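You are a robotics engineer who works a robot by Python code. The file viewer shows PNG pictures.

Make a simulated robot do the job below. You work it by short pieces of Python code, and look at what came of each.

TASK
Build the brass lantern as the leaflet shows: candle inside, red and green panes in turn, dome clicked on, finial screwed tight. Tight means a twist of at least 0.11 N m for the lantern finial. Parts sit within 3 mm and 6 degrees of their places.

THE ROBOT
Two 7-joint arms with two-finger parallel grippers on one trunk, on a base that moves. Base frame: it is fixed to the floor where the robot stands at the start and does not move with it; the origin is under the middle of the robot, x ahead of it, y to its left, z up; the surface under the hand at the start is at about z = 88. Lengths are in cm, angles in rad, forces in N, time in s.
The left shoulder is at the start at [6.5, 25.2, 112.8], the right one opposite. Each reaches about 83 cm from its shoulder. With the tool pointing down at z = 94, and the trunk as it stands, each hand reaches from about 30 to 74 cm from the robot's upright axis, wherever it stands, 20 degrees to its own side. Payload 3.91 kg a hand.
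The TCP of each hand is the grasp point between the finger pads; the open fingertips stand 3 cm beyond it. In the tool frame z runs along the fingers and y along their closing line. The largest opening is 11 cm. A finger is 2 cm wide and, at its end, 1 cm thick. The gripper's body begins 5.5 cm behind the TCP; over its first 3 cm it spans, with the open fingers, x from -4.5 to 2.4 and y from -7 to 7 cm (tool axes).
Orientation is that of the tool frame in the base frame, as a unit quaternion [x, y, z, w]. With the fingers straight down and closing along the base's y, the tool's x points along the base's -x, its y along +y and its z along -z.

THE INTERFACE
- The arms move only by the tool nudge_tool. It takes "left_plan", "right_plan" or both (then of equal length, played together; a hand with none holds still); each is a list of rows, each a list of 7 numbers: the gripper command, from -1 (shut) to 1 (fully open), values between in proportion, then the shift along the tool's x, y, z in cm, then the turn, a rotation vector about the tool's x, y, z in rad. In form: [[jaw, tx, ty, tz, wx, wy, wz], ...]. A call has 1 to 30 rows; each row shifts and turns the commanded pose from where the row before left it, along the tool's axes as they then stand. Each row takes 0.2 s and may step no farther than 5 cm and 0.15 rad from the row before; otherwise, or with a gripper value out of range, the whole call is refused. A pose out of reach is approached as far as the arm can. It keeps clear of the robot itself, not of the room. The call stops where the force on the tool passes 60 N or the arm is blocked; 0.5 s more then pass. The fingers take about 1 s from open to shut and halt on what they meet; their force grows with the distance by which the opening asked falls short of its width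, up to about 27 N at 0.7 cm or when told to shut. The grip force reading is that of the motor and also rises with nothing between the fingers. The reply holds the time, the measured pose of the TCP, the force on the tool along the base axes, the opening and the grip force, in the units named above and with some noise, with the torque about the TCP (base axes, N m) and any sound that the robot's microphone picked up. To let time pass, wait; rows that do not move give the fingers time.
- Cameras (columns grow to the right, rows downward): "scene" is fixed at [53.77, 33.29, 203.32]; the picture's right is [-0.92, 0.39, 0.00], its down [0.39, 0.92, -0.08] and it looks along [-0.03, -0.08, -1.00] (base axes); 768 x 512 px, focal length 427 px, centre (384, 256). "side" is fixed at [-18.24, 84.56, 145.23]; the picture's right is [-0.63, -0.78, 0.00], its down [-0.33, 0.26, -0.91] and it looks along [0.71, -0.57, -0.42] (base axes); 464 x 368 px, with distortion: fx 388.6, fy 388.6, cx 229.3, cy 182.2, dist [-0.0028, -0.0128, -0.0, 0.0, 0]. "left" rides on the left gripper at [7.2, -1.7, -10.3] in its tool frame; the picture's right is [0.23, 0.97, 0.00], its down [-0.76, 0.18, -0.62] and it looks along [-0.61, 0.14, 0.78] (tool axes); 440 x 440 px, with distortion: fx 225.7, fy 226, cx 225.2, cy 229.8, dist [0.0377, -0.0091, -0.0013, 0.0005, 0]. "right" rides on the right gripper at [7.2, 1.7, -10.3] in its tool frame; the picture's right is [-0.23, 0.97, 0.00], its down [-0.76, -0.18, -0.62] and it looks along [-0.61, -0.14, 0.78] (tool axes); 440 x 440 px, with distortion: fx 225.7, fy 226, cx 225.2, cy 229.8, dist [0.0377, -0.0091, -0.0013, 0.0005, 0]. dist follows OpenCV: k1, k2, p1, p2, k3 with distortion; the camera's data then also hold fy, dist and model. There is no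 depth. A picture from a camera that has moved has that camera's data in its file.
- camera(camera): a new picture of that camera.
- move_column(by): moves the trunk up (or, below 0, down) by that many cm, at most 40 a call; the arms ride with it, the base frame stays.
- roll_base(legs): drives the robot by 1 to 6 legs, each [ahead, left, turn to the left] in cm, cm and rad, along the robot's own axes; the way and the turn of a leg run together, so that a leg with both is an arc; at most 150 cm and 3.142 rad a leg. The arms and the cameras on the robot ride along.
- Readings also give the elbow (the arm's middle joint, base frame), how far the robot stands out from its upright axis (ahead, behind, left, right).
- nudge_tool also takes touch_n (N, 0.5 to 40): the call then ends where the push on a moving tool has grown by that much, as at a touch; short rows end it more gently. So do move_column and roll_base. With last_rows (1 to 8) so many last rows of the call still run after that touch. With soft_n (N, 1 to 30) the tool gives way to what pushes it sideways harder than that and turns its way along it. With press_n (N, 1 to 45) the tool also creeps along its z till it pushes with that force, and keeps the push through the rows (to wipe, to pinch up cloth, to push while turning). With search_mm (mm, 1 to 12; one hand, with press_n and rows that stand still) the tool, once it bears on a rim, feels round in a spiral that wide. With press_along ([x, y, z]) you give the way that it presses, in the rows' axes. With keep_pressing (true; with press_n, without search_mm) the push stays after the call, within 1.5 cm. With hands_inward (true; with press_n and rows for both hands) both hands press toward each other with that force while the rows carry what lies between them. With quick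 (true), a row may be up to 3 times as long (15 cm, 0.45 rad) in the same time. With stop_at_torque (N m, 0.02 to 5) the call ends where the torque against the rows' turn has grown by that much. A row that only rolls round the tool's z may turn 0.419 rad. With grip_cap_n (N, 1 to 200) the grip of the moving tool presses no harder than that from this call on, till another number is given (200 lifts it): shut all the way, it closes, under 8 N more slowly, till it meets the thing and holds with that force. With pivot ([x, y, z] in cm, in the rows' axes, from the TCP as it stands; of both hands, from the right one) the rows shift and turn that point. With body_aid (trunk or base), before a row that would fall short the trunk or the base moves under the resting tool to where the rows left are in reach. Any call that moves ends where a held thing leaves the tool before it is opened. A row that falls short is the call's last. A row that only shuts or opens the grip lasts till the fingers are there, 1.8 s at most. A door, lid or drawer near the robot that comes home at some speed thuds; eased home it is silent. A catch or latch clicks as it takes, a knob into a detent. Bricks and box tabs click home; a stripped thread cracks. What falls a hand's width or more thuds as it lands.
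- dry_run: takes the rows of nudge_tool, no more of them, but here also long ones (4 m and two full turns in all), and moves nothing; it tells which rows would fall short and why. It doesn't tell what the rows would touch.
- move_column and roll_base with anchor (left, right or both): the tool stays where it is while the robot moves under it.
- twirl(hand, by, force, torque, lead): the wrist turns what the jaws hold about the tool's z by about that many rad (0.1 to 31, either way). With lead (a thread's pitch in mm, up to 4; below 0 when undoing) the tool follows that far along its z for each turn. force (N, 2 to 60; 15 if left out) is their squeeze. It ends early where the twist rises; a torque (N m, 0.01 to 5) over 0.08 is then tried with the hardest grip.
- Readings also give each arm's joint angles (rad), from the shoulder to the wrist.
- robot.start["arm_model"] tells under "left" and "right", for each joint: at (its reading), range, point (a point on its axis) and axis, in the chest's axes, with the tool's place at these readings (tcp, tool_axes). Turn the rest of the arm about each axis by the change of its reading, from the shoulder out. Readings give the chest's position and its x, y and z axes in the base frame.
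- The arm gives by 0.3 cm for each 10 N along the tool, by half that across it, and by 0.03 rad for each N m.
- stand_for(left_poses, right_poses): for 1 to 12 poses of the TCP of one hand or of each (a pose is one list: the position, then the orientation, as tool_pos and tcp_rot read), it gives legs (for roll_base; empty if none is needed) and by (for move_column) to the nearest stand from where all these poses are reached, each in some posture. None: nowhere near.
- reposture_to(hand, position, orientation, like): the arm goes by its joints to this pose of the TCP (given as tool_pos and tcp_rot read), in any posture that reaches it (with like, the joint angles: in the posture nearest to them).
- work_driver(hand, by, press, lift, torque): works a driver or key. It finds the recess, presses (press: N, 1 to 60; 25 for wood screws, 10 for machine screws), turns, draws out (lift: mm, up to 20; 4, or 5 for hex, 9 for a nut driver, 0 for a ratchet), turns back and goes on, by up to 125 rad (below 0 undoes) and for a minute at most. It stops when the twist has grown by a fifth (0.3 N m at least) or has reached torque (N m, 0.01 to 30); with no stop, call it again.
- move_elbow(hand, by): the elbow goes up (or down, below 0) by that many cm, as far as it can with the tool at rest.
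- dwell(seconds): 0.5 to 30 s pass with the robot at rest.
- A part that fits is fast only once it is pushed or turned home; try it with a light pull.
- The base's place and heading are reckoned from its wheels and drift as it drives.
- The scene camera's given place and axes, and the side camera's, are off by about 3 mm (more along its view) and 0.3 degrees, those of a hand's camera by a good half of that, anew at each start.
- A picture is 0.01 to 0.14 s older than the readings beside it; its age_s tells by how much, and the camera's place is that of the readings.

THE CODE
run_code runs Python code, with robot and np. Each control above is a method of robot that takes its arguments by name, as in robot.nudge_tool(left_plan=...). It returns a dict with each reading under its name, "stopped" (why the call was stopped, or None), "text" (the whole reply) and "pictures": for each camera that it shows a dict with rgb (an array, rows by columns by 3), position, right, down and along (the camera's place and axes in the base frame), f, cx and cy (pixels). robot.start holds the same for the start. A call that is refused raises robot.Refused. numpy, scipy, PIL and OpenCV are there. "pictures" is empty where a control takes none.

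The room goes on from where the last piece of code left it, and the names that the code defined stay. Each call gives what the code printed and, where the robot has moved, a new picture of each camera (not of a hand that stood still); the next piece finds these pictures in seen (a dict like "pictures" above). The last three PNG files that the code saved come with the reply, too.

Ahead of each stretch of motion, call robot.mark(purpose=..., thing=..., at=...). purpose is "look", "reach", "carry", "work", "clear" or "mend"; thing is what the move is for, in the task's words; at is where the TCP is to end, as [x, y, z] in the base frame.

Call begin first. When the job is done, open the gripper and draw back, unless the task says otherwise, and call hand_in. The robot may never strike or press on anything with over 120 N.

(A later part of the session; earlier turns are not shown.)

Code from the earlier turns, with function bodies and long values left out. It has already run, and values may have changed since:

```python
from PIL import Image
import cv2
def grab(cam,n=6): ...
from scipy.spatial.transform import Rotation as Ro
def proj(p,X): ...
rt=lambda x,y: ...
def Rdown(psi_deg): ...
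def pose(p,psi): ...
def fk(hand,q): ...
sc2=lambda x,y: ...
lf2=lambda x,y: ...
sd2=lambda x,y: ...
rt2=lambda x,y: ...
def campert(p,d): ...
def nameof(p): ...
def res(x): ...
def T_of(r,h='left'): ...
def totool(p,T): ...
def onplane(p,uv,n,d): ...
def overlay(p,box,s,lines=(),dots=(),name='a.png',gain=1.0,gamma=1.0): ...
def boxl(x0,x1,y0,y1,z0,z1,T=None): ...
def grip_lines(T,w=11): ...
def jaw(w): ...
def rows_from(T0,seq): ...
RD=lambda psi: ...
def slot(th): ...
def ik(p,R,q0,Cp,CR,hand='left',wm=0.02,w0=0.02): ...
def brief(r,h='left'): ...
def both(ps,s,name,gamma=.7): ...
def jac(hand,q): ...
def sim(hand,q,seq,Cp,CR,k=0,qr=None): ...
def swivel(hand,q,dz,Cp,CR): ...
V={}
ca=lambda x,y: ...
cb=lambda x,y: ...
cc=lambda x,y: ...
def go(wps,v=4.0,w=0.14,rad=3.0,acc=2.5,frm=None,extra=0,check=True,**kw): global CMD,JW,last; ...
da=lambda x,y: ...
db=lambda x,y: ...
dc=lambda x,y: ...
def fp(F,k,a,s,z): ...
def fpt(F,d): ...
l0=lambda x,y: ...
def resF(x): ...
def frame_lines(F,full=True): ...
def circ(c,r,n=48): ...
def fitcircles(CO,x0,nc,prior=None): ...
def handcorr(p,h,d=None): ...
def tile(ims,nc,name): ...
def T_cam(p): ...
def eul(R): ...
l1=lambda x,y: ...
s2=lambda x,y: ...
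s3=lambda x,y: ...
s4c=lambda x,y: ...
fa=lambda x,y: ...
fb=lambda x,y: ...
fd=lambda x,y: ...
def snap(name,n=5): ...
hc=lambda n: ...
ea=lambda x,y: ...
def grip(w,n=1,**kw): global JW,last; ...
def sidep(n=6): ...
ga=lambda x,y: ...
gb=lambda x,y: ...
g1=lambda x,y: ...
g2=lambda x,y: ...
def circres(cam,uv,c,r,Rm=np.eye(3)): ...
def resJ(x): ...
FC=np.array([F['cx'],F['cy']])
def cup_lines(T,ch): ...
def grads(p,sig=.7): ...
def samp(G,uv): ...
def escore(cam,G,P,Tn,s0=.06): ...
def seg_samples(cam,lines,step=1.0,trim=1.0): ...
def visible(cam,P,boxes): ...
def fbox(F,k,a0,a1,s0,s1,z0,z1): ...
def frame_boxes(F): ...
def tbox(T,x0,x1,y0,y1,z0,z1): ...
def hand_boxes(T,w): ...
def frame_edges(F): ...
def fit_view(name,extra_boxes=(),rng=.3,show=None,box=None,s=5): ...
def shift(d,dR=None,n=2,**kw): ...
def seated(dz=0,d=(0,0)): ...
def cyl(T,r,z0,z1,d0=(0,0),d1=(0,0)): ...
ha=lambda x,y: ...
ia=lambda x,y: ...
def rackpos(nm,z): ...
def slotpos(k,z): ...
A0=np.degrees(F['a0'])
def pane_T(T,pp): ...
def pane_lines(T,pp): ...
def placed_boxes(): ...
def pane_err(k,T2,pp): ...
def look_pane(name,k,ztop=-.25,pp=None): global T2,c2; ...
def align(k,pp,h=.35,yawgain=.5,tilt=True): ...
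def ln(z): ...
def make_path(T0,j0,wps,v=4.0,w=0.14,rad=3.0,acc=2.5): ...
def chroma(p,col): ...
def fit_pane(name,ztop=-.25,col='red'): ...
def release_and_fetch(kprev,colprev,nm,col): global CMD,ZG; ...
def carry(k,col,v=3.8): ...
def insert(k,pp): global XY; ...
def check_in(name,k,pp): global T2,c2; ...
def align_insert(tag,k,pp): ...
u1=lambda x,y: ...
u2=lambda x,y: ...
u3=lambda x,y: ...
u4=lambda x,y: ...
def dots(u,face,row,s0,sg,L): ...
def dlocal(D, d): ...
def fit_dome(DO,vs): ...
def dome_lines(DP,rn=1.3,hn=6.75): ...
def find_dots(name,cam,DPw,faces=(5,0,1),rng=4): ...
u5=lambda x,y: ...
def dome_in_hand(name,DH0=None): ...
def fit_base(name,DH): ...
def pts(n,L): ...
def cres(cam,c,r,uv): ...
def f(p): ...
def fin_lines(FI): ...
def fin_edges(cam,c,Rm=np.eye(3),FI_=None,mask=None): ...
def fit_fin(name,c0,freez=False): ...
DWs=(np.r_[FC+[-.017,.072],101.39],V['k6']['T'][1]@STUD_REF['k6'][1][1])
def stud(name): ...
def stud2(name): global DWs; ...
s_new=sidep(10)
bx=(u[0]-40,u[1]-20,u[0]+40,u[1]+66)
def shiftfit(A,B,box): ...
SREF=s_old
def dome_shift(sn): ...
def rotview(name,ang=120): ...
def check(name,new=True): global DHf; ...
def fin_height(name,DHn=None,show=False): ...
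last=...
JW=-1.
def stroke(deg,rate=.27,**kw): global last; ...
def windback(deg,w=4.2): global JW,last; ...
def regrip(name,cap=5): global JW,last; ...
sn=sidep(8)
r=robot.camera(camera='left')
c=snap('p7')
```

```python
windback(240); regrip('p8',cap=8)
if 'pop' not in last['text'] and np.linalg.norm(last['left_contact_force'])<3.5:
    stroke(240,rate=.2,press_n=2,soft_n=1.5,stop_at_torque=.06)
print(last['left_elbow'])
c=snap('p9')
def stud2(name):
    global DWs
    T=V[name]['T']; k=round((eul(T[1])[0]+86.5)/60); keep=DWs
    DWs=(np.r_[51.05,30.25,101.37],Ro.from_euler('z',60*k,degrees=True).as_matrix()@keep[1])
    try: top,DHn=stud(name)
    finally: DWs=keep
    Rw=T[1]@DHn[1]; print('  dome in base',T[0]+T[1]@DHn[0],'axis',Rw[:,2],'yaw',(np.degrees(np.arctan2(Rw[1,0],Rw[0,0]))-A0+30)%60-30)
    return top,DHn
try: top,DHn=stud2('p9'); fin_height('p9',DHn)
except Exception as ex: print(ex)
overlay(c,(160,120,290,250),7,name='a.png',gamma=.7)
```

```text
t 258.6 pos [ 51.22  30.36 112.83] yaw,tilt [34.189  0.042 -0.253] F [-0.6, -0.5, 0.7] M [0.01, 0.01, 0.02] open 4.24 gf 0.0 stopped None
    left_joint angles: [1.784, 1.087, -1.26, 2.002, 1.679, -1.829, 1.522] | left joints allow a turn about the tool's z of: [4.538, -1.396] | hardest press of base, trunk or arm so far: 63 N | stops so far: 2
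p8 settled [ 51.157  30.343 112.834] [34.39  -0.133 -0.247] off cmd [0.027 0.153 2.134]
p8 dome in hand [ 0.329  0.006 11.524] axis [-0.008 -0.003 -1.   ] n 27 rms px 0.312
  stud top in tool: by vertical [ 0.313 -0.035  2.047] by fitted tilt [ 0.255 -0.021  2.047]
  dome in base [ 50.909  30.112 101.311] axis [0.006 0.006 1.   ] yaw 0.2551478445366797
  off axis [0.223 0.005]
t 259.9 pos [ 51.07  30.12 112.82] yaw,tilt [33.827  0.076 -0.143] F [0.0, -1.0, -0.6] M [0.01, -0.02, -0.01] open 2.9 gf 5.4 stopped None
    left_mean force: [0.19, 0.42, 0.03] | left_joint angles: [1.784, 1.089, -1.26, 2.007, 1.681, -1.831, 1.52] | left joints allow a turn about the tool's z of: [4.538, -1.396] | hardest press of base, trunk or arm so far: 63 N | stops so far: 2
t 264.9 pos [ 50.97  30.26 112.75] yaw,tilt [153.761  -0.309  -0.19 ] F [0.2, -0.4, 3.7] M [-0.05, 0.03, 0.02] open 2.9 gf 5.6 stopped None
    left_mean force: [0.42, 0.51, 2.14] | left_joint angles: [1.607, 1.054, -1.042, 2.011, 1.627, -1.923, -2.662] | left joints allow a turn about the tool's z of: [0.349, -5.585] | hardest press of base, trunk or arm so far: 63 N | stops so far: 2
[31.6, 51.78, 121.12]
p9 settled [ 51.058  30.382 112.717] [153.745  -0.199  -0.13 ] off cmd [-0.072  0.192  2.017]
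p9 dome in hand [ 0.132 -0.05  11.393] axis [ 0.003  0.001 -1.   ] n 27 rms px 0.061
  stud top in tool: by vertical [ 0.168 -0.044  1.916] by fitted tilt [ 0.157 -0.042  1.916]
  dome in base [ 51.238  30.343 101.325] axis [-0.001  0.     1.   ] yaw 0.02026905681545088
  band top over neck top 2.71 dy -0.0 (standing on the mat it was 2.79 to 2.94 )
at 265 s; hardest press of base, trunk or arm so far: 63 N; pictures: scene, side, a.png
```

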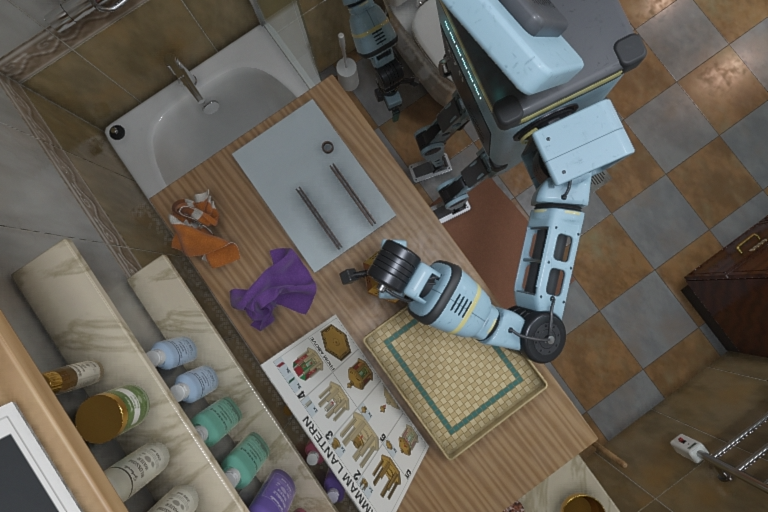

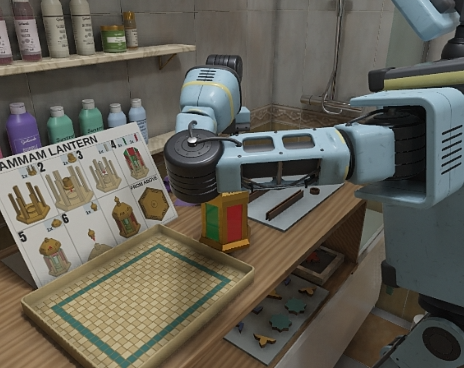

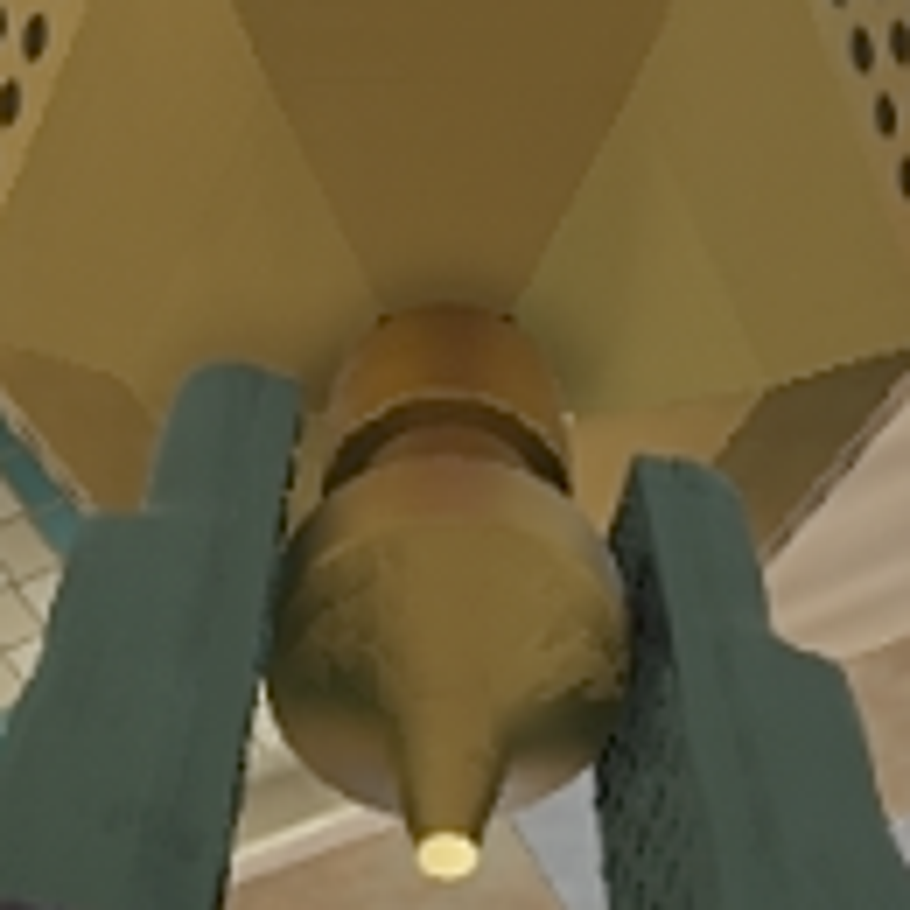

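```python
def windback(deg,w=4.2,up=.25):
    global last,JW
    JW=jaw(w); a=np.radians(deg); n=int(np.ceil(a/.41))+1; ww=np.r_[.5,np.ones(n-2),.5]; ww*=a/ww.sum()
    last=robot.nudge_tool(left_plan=[[JW,0,0,0,0,0,0]]+[[JW,0,0,0,0,0,-float(x)] for x in ww]+[[JW,0,0,-up,0,0,0]]); brief(last)
windback(240,up=.3); regrip('p10',cap=11)
if 'pop' not in last['text'] and np.linalg.norm(last['left_contact_force'])<3.5:
    stroke(240,rate=.2,press_n=2.5,soft_n=1.5,stop_at_torque=.06)
c=snap('p11')
try: top,DHn=stud2('p11'); fin_height('p11',DHn)
except Exception as ex: print(ex)
overlay(c,(160,120,290,250),7,name='a.png',gamma=.7)
```

```text
t 268.4 pos [ 51.13  30.19 112.95] yaw,tilt [34.079  0.034  0.11 ] F [0.2, 0.3, -0.1] M [0.01, -0.01, -0.01] open 4.22 gf 0.0 stopped None
    left_joint angles: [1.796, 1.084, -1.264, 2.007, 1.684, -1.836, 1.529] | left joints allow a turn about the tool's z of: [4.538, -1.396] | hardest press of base, trunk or arm so far: 63 N | stops so far: 2
p10 settled [ 51.222  30.018 113.01 ] [34.158 -0.089 -0.047] off cmd [ 0.092 -0.172  2.31 ]
p10 dome in hand [ 0.151  0.089 11.596] axis [-0.002 -0.    -1.   ] n 27 rms px 0.194
  stud top in tool: by vertical [0.141 0.077 2.119] by fitted tilt [0.135 0.086 2.119]
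  dome in base [ 51.065  29.997 101.413] axis [-0.     0.002  1.   ] yaw 0.12366489816770354
  off axis [0.051 0.117]
t 269.8 pos [ 51.05  30.28 112.99] yaw,tilt [34.079 -0.11   0.034] F [0.2, 0.4, -0.3] M [-0.01, 0.01, -0.04] open 2.91 gf 10.0 stopped None
    left_mean force: [-0.73, 0.28, 0.36] | left_joint angles: [1.796, 1.087, -1.264, 2.009, 1.684, -1.836, 1.529] | left joints allow a turn about the tool's z of: [4.538, -1.396] | hardest press of base, trunk or arm so far: 63 N | stops so far: 2
t 270.9 pos [ 51.03  30.28 112.94] yaw,tilt [22.485 -0.112  0.022] F [-0.6, 0.4, 0.1] M [0.01, 0.0, -0.02] open 2.91 gf 9.2 stopped stopped in row 3 (left hand): the torque grew by the amount asked; the commanded pose is now the measured one
    left_joint angles: [1.777, 1.086, -1.241, 2.012, 1.679, -1.843, 1.328] | left joints allow a turn about the tool's z of: [4.189, -1.571] | hardest press of base, trunk or arm so far: 63 N | stops so far: 2 | stopped in row 3 (left hand): the torque grew by the amount asked; the commanded pose is now the measured one
p11 settled [ 50.934  30.157 113.093] [22.607 -0.183 -0.037] off cmd [-0.196 -0.033  2.393]
p11 dome in hand [ 0.163 -0.021 11.578] axis [-0.009 -0.002 -1.   ] n 27 rms px 0.098
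  stud top in tool: by vertical [ 0.123 -0.04   2.101] by fitted tilt [ 0.082 -0.043  2.101]
  dome in base [ 50.828  30.067 101.515] axis [0.006 0.002 1.   ] yaw 0.08765599384841494
  band top over neck top 2.74 dy -0.0 (standing on the mat it was 2.79 to 2.94 )
at 271 s; hardest press of base, trunk or arm so far: 63 N; pictures: scene, left, side, a.png
```

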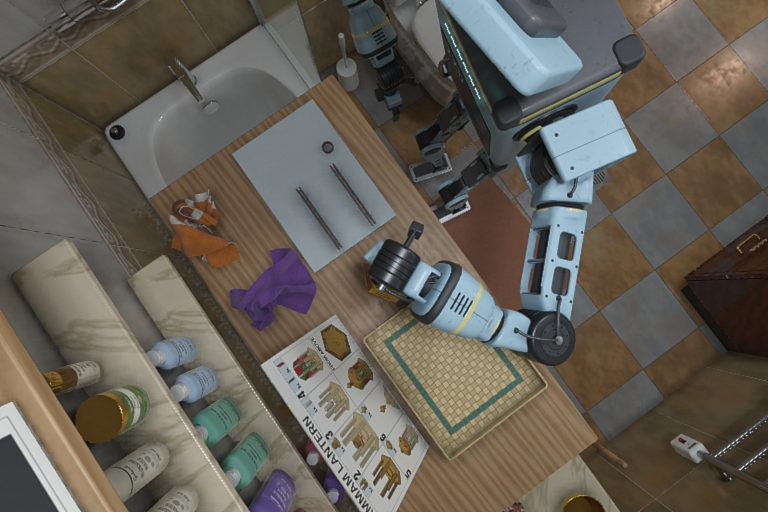

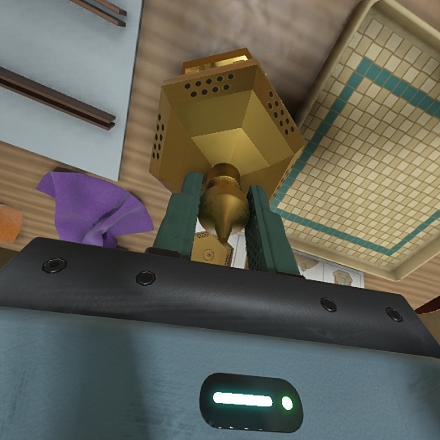

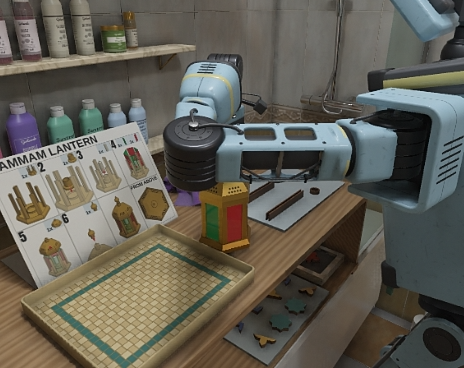

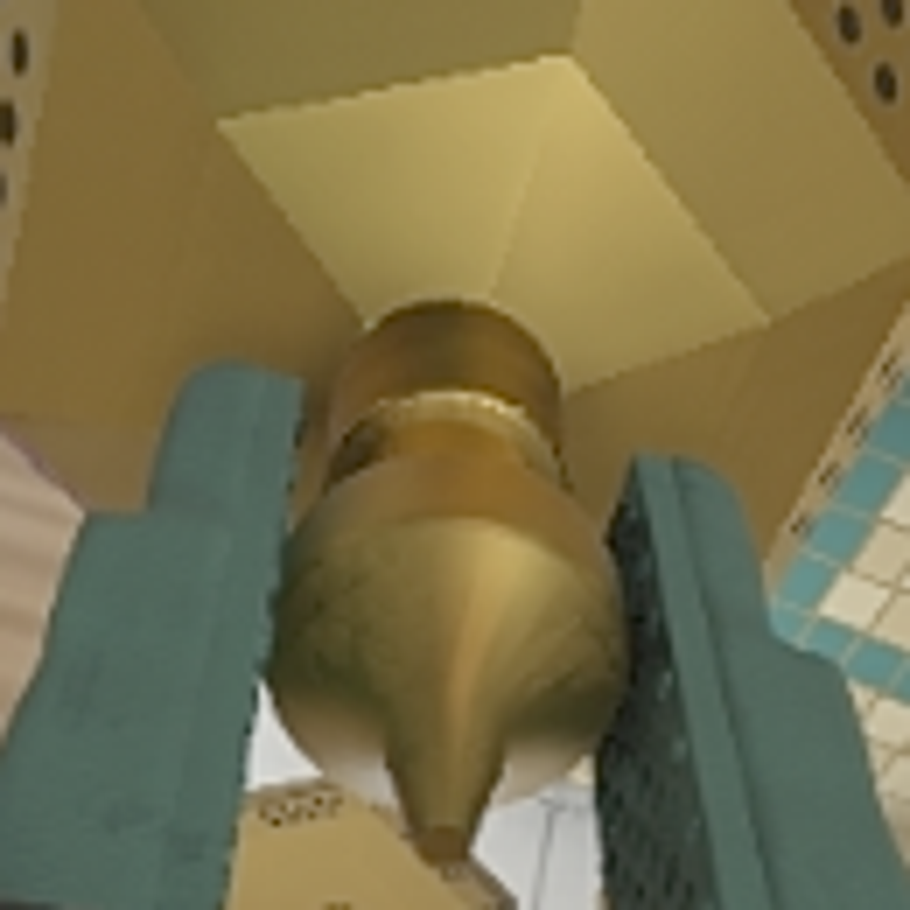

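```python
a=.04
last=robot.nudge_tool(left_plan=[[-1,0,0,0,0,0,0]]*2+[[-1,0,0,0,0,0,a]]*15+[[-1,0,0,0,0,0,0]]*2,grip_cap_n=18,press_n=3,soft_n=3,stop_at_torque=.15); brief(last)
c=snap('p12'); sn=sidep(8); dome_shift(sn)
try: top,DHn=stud2('p12'); fin_height('p12',DHn)
except Exception as ex: print(ex)
overlay(c,(160,120,290,250),7,name='a.png',gamma=.7)
```

```text
t 274.8 pos [ 50.98  30.32 112.98] yaw,tilt [ 9.29  -0.105  0.123] F [0.6, 0.4, -0.1] M [0.01, 0.01, -0.13] open 2.9 gf 15.5 stopped stopped in row 9 (left hand): the torque grew by the amount asked; the commanded pose is now the measured one
    left_joint angles: [1.765, 1.084, -1.225, 2.012, 1.674, -1.852, 1.101] | left joints allow a turn about the tool's z of: [4.014, -1.92] | hardest press of base, trunk or arm so far: 63 N | stops so far: 2 | stopped in row 9 (left hand): the torque grew by the amount asked; the commanded pose is now the measured one
p12 settled [ 51.028  30.293 112.996] [ 9.436 -0.263  0.168] off cmd [-0.102  0.103  2.296]
dots [0.003 0.017] corner [-0.054  0.013] rim red [0.01  0.012] rim green [ 0.009 -0.015] right [0.013 0.007] base [0.004 0.002] post [0.009 0.033]
p12 dome in hand [ 0.143 -0.056 11.564] axis [-0.004  0.002 -1.   ] n 27 rms px 0.072
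  stud top in tool: by vertical [ 0.098 -0.037  2.087] by fitted tilt [ 0.103 -0.04   2.087]
  dome in base [ 50.95   30.248 101.431] axis [-0.001 -0.001  1.   ] yaw 0.04098536645298623
  band top over neck top 2.69 dy 0.02 (standing on the mat it was 2.79 to 2.94 )
at 275 s; hardest press of base, trunk or arm so far: 63 N; pictures: scene, left, side, a.png
```

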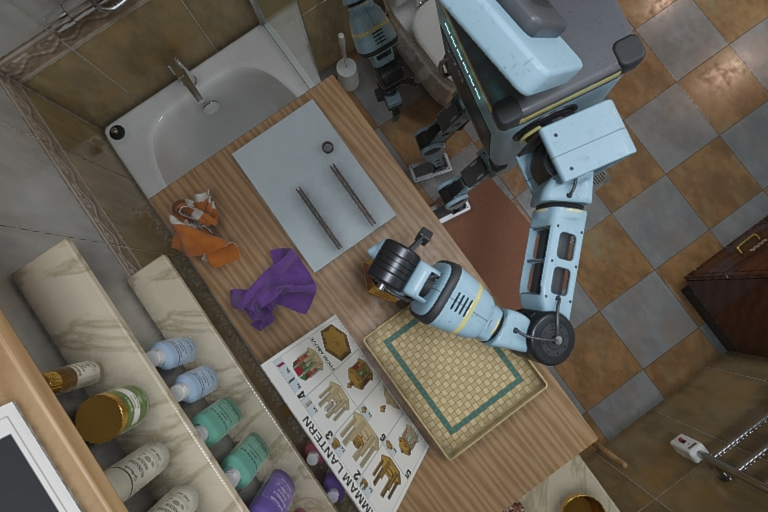

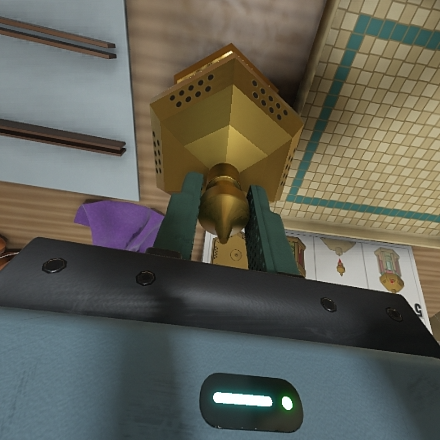

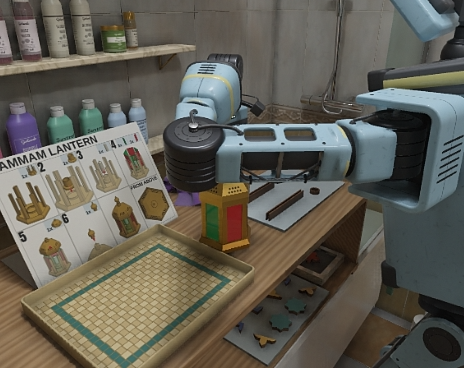

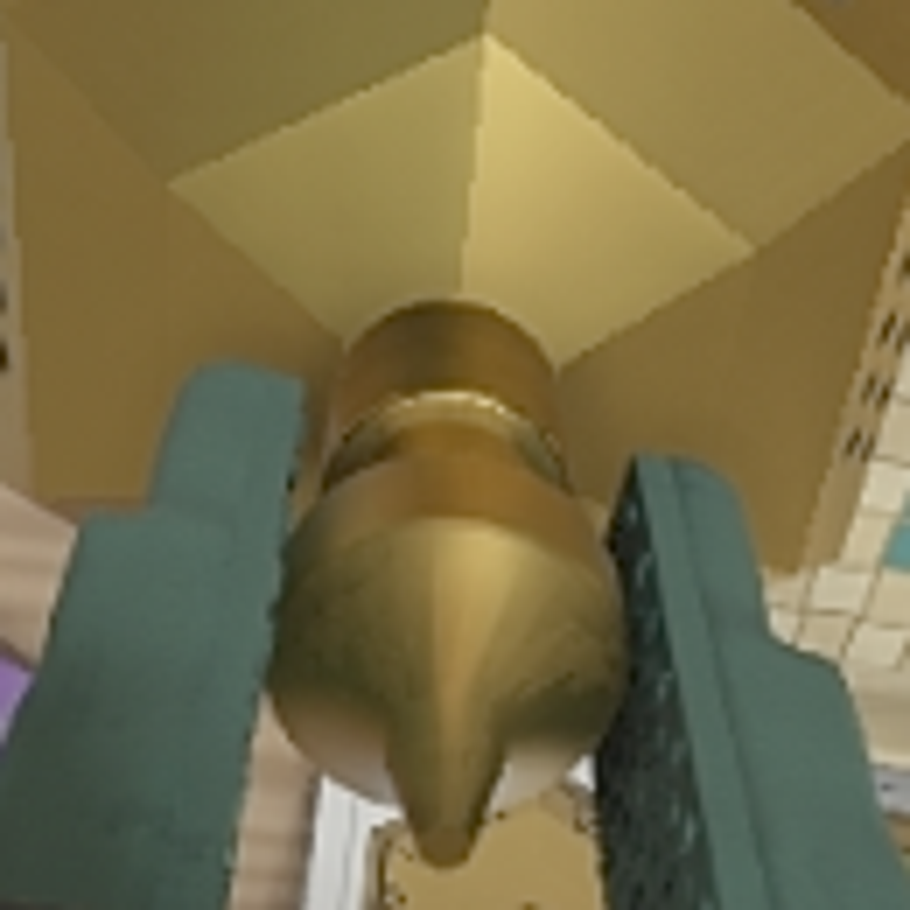

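```python
def twist(a,n=2,**kw):
    global last
    last=robot.nudge_tool(left_plan=[[-1,0,0,.01,0,0,a/2]]*2+[[-1,0,0,0,0,0,0]]*2,**kw); brief(last); M=[last['left_wrist_torque'][2]]
    for i in range(n):
        r=robot.dwell(seconds=.5); M.append(r['left_wrist_torque'][2])
        if 'heard' in r['text']: print(r['text'])
    print('  Mz',M,round(np.mean(M),3)); return np.mean(M)
m=twist(.05)
c=snap('p13'); sn=sidep(8); dome_shift(sn); top,DHn=stud2('p13')
```

```text
t 275.7 pos [ 50.97  30.32 112.98] yaw,tilt [ 6.996 -0.222  0.128] F [-0.2, -1.0, 2.6] M [0.02, 0.01, 0.16] open 2.9 gf 15.5 stopped None
    left_mean force: [0.16, 0.18, 2.79] | left_joint angles: [1.763, 1.084, -1.223, 2.012, 1.672, -1.852, 1.059] | left joints allow a turn about the tool's z of: [4.014, -1.92] | hardest press of base, trunk or arm so far: 63 N | stops so far: 2
  Mz [0.16, 0.18, 0.09] 0.143
p13 settled [ 51.059  30.132 112.997] [ 7.014 -0.14   0.08 ] off cmd [-0.071 -0.058  2.297]
dots [-0.008  0.017] corner [ 0.01  -0.007] rim red [0.014 0.021] rim green [0.011 0.005] right [0.009 0.006] base [-0.002  0.008] post [0.01  0.008]
p13 dome in hand [ 0.157 -0.051 11.566] axis [-0.006  0.002 -1.   ] n 27 rms px 0.084
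  stud top in tool: by vertical [ 0.125 -0.039  2.09 ] by fitted tilt [ 0.102 -0.032  2.09 ]
  dome in base [ 50.937  30.079 101.43 ] axis [0.003 0.001 1.   ] yaw 0.004730753422364842
at 277 s; hardest press of base, trunk or arm so far: 63 N; pictures: scene, side
```

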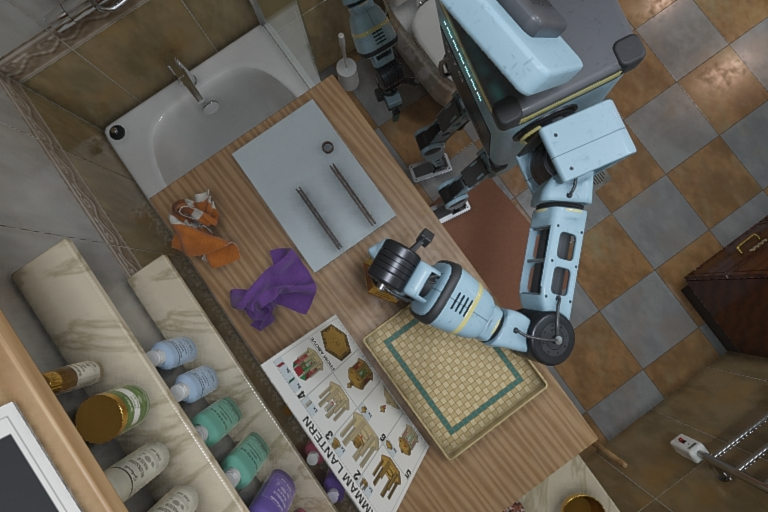

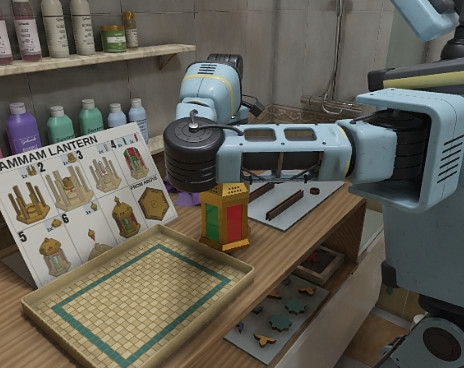

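```python
m=twist(.05,n=2)
c=snap('p14'); sn=sidep(8); dome_shift(sn); top,DHn=stud2('p14')
```

```text
t 277.6 pos [ 50.98  30.32 112.98] yaw,tilt [ 4.357 -0.339  0.128] F [0.6, 0.3, 2.8] M [0.01, -0.05, 0.14] open 2.9 gf 15.4 stopped None
    left_mean force: [-0.04, 0.05, 2.21] | left_joint angles: [1.759, 1.084, -1.22, 2.012, 1.672, -1.852, 1.011] | left joints allow a turn about the tool's z of: [4.014, -1.92] | hardest press of base, trunk or arm so far: 63 N | stops so far: 2
  Mz [0.14, 0.13, 0.11] 0.127
p14 settled [ 51.028  30.135 113.153] [ 4.356 -0.369  0.028] off cmd [-0.102 -0.055  2.453]
dots [-0.008  0.01 ] corner [-0.045 -0.001] rim red [0.015 0.137] rim green [-0.002  0.007] right [0.01  0.007] base [0.003 0.009] post [0.009 0.012]
p14 dome in hand [ 0.169 -0.044 11.564] axis [-0.006  0.001 -1.   ] n 27 rms px 0.1
  stud top in tool: by vertical [ 0.107 -0.04   2.087] by fitted tilt [ 0.107 -0.03   2.087]
  dome in base [ 50.938  30.084 101.588] axis [-0.     0.001  1.   ] yaw 0.12346484844007932
at 279 s; hardest press of base, trunk or arm so far: 63 N; pictures: scene, side
```

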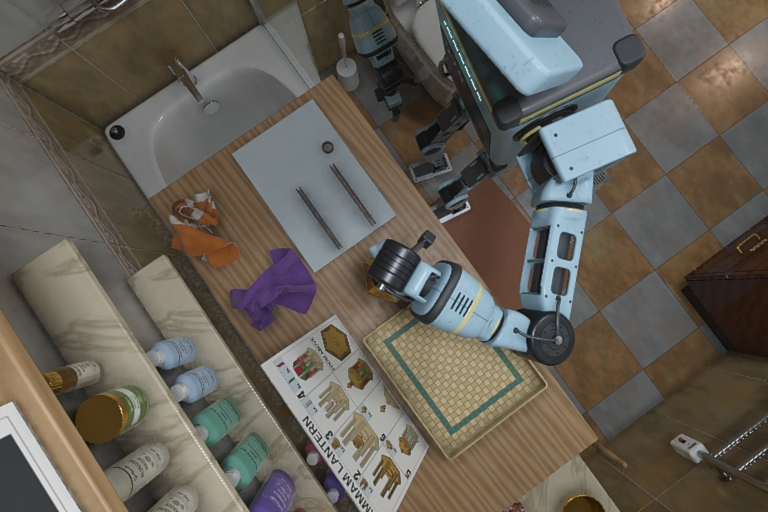

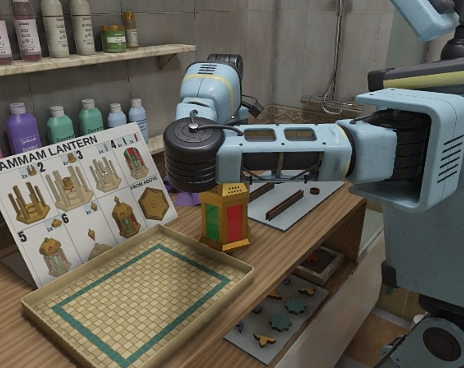

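```python
last=robot.nudge_tool(left_plan=[[-1,0,0,0,0,0,0]],grip_cap_n=23); brief(last)
m=twist(.085,n=2)
c=snap('p15'); sn=sidep(8); dome_shift(sn); top,DHn=stud2('p15')
```

```text
t 279.1 pos [ 50.98  30.32 112.98] yaw,tilt [ 4.128 -0.11   0.119] F [-0.3, -0.1, 0.3] M [-0.07, -0.01, 0.16] open 2.9 gf 21.0 stopped None
    left_mean force: [0.07, 0.44, 1.34] | left_joint angles: [1.761, 1.084, -1.22, 2.014, 1.672, -1.852, 1.007] | left joints allow a turn about the tool's z of: [4.014, -1.92] | hardest press of base, trunk or arm so far: 63 N | stops so far: 2
t 280.0 pos [ 50.98  30.32 112.98] yaw,tilt [-0.573 -0.344  0.113] F [-0.7, 0.6, 3.2] M [-0.03, -0.01, 0.18] open 2.9 gf 21.1 stopped None
    left_mean force: [-0.69, -0.02, 2.58] | left_joint angles: [1.756, 1.084, -1.215, 2.012, 1.67, -1.854, 0.927] | left joints allow a turn about the tool's z of: [3.84, -2.094] | hardest press of base, trunk or arm so far: 63 N | stops so far: 2
  Mz [0.18, 0.19, 0.14] 0.17
p15 settled [ 50.846  30.137 112.905] [-0.438 -0.316 -0.049] off cmd [-0.284 -0.053  2.205]
dots [-0.007 -0.003] corner [-0.029  0.001] rim red [0.016 0.036] rim green [-0.008  0.02 ] right [0.009 0.007] base [0.009 0.005] post [0.017 0.011]
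p15 dome in hand [ 0.195 -0.021 11.586] axis [-0.012 -0.004 -1.   ] n 27 rms px 0.079
  stud top in tool: by vertical [ 0.126 -0.038  2.109] by fitted tilt [ 0.079 -0.063  2.11 ]
  dome in base [ 50.715  30.108 101.318] axis [ 0.007 -0.004  1.   ] yaw 0.21196985016203485
at 281 s; hardest press of base, trunk or arm so far: 63 N; pictures: scene, left, side
```

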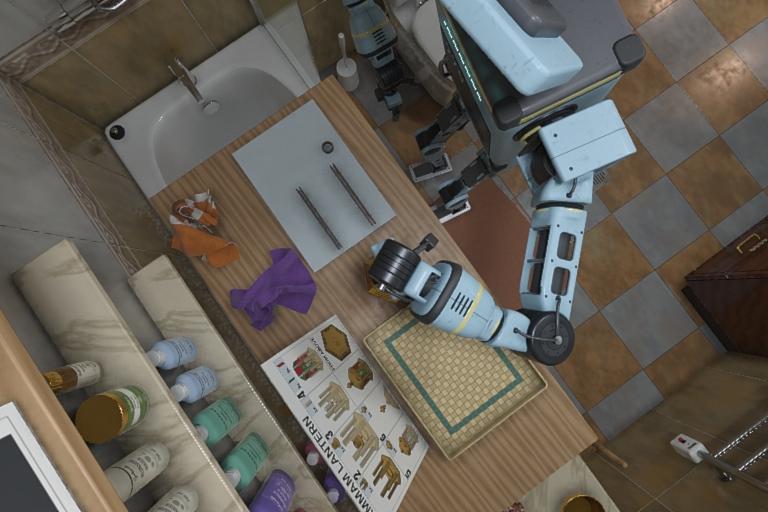

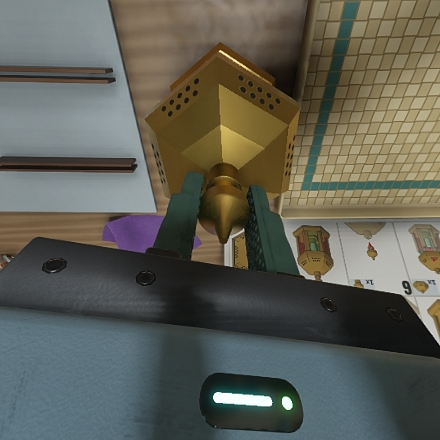

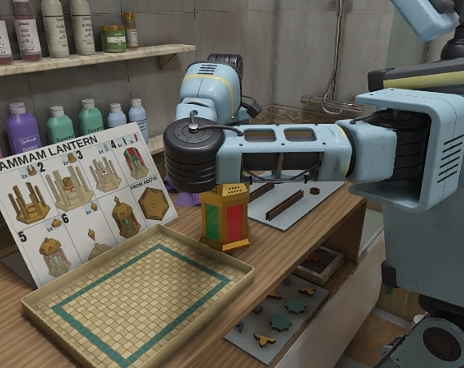

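```python
robot.mark(purpose='clear',thing='finial',at=[45,17,125])
JW=jaw(6); last=robot.nudge_tool(left_plan=[[JW,0,0,0,0,0,0]],grip_cap_n=23); brief(last)
Re=RD(-.5); CMD=(np.r_[50.98,30.25,112.9],Re)
go([(np.r_[50.98,30.25,123.5],Re,jaw(9),3.5,2.5),(np.r_[45,17,125],Re,1.0)],v=3.0,extra=1)
c=snap('z0'); sn=sidep(10); dome_shift(sn)
u=proj(sn,np.array([[*FC,102]]))[0]
overlay(sn,(u[0]-50,u[1]-65,u[0]+50,u[1]+66),8,name='a.png',gamma=.8)
sc=grab('scene',5); Image.fromarray(sc['rgb']).resize((1536,1024),Image.BICUBIC).save('b.png')
```

```text
t 281.8 pos [ 50.95  30.14 112.79] yaw,tilt [-1.146 -0.23   0.112] F [-0.1, -0.8, -0.1] M [0.0, 0.0, 0.03] open 5.97 gf 0.0 stopped None
    left_mean force: [-0.25, -0.13, 1.06] | left_joint angles: [1.754, 1.084, -1.215, 2.016, 1.669, -1.852, 0.916] | left joints allow a turn about the tool's z of: [3.84, -2.094] | hardest press of base, trunk or arm so far: 63 N | stops so far: 2
12 rows; cmd [ 45.  17. 125.] t 284.5 pos [ 45.05  17.34 124.82] yaw,tilt [-1.031 -0.116  0.114] F [-0.1, 0.0, -0.4] M [-0.01, 0.0, -0.03] open 10.87 gf 0.0 stopped None
    left_joint angles: [2.297, 0.782, -1.45, 2.042, 2.091, -1.806, 1.325] | left joints allow a turn about the tool's z of: [4.363, -1.92] | hardest press of base, trunk or arm so far: 63 N | stops so far: 2
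z0 settled [ 44.966  17.195 124.854] [-1.024 -0.006 -0.093] off cmd [-0.034  0.195 -0.146]
dots [-0.013  0.098] corner [ 0.155 -3.021] rim red [0.01  0.033] rim green [0.028 0.018] right [-0.038  0.042] base [-0.044  0.012] post [-0.058  1.213]
at 285 s; hardest press of base, trunk or arm so far: 63 N; pictures: scene, left, side, a.png, b.png
```

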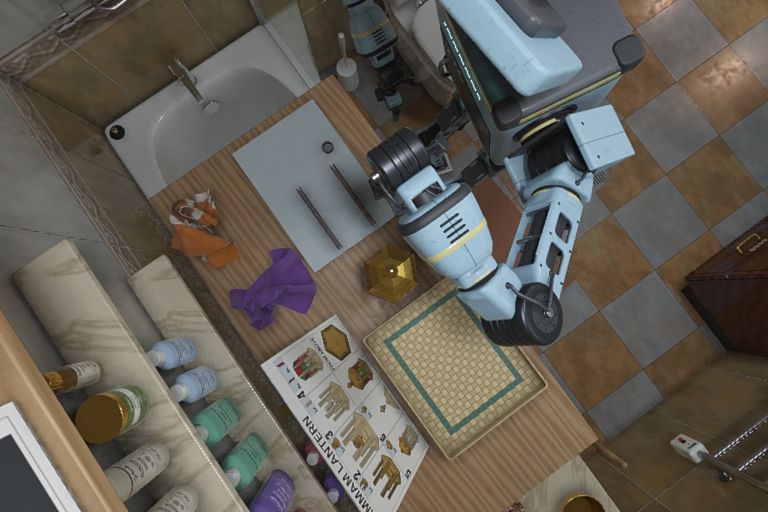

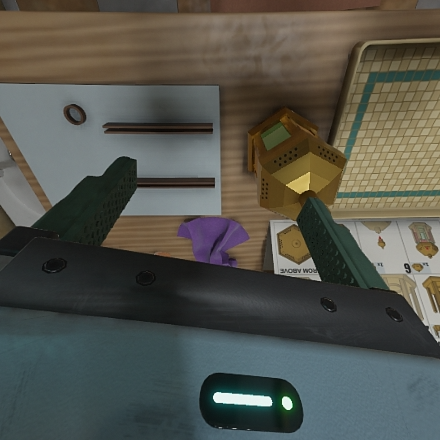

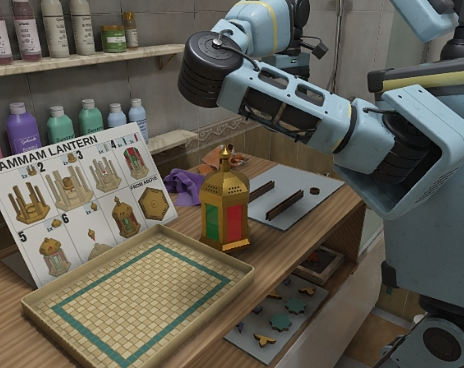

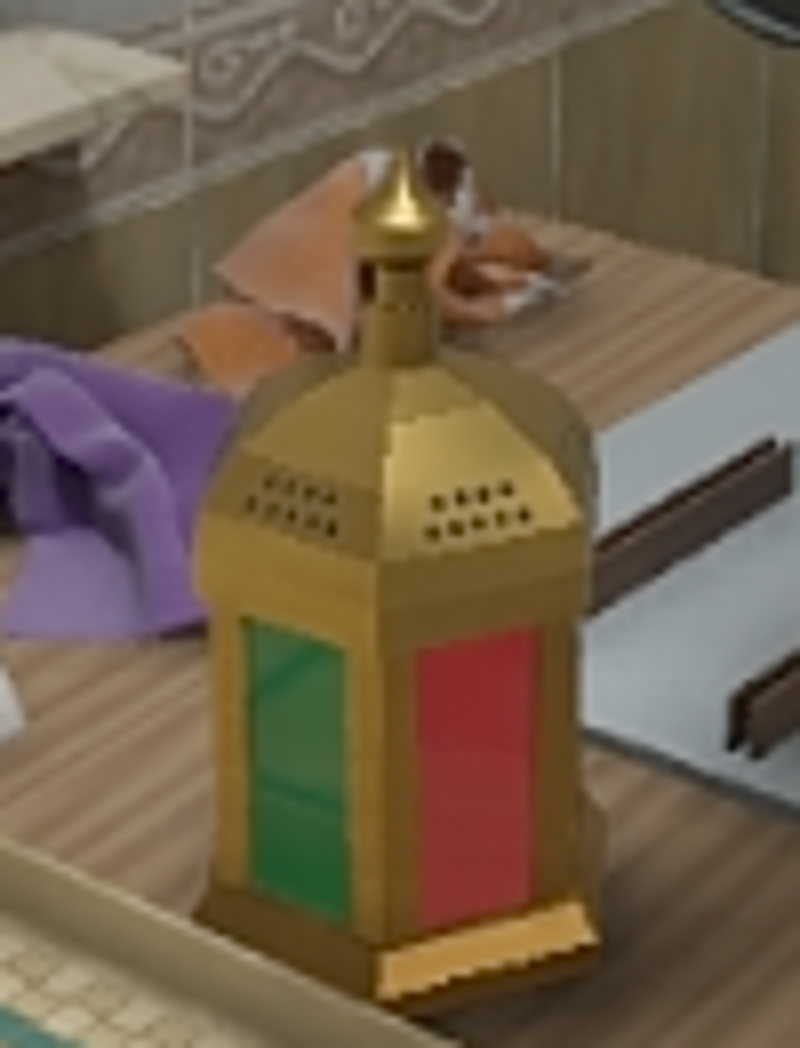

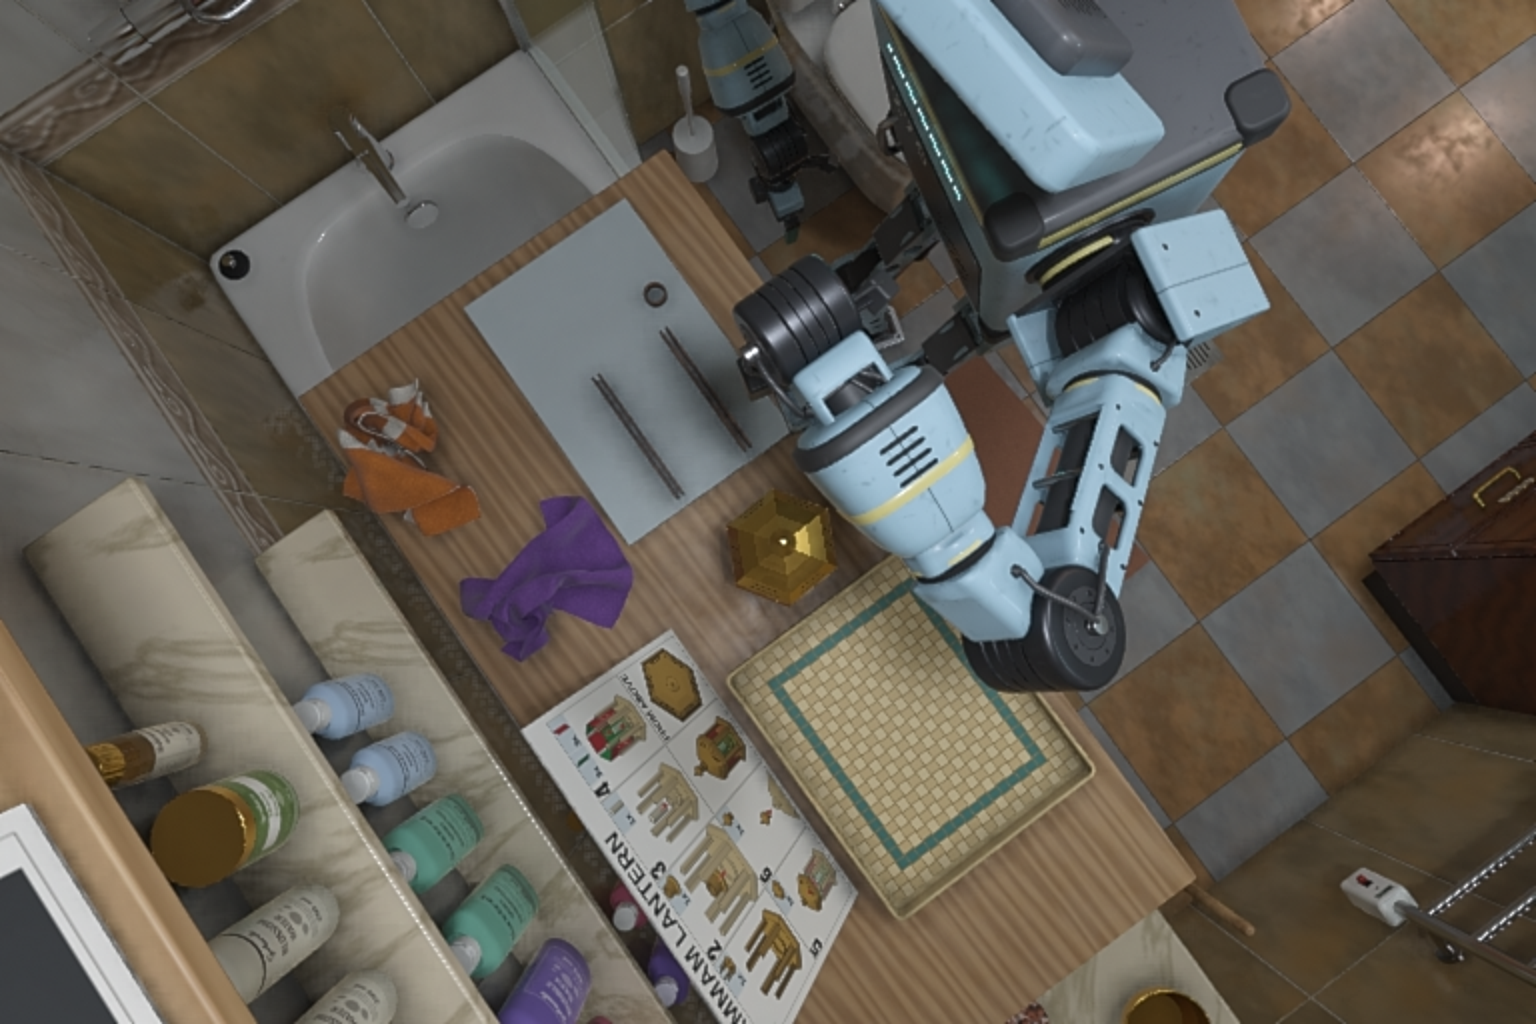

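```python
def dark(p):
    g=p['f32'].mean(2).astype(np.float32); bg=cv2.morphologyEx(g,cv2.MORPH_CLOSE,np.ones((3,3),np.uint8)); return {'f32':np.repeat((200*(1-g/bg))[...,None],3,2)}
print('holes now vs clicked',shiftfit(dark(SREF),dark(sn),(227,185,243,194)),'; when loose',shiftfit(dark(SREF),dark(s_new),(227,185,243,194)))
tile([overlay(SREF,bx,8,name=None,gamma=.8),overlay(sn,bx,8,name=None,gamma=.8)],2,'a.png')
P0=robot.start['pictures']
tile([Image.fromarray(P0['scene']['rgb']),Image.fromarray(sc['rgb'])],2,'b.png')
tile([Image.fromarray(P0['side']['rgb']).resize((696,552)),Image.fromarray(sn['rgb']).resize((696,552))],2,'c.png')
```

```text
holes now vs clicked [-0.044  0.015] ; when loose [-0.183  0.407]
at 285 s; hardest press of base, trunk or arm so far: 63 N; pictures: a.png, b.png, c.png
```

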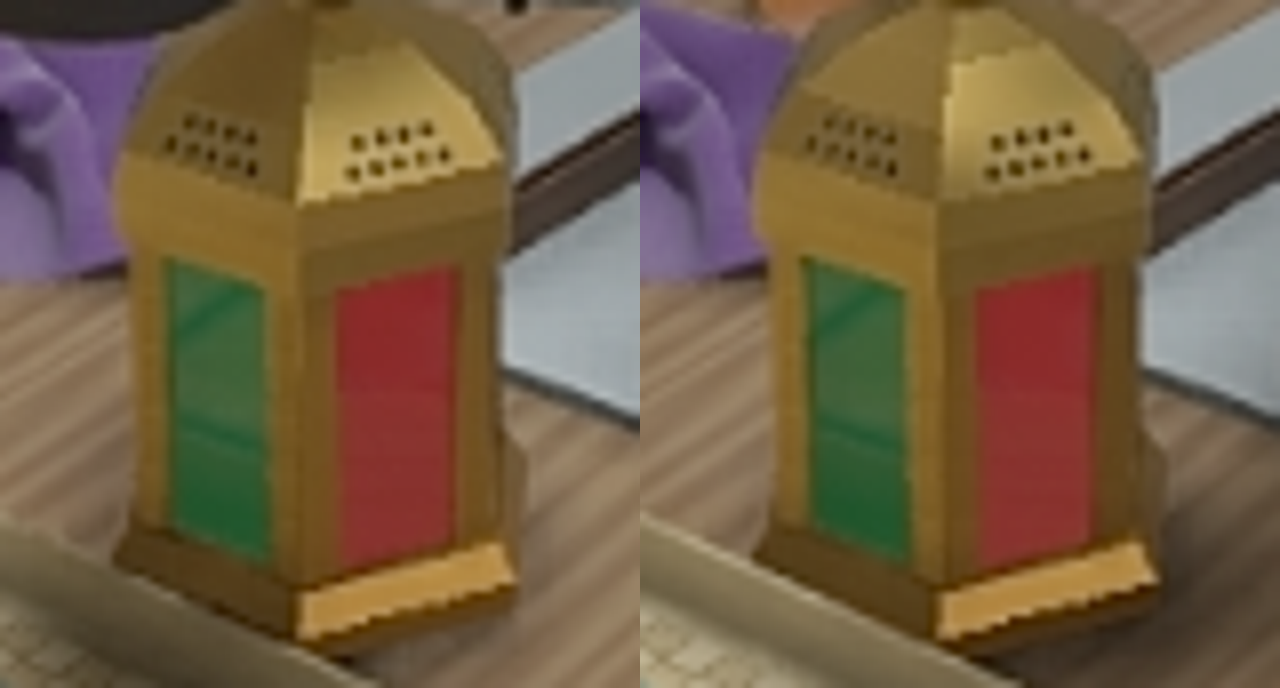

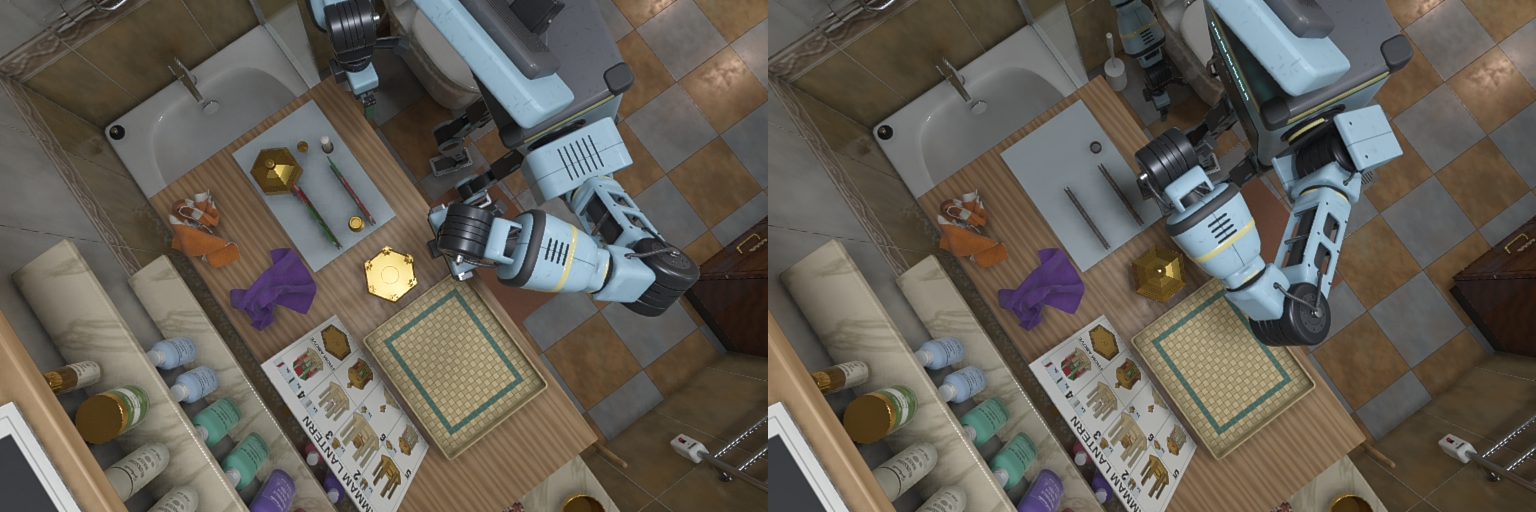

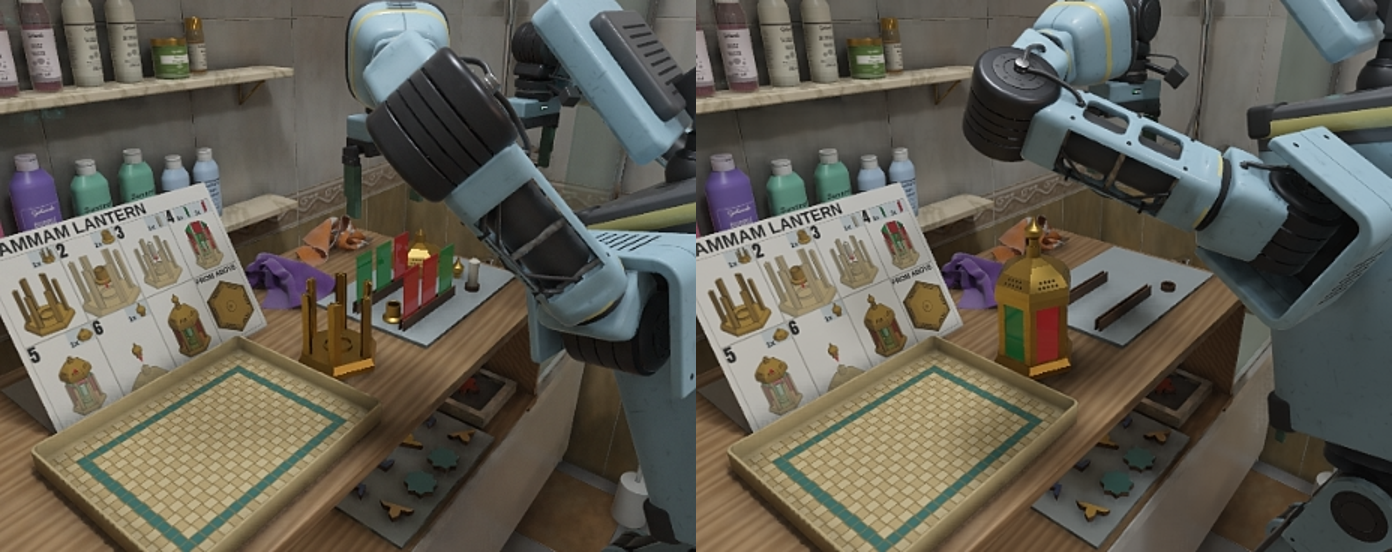

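Request:
hand_in()

```text
Handed in.
```

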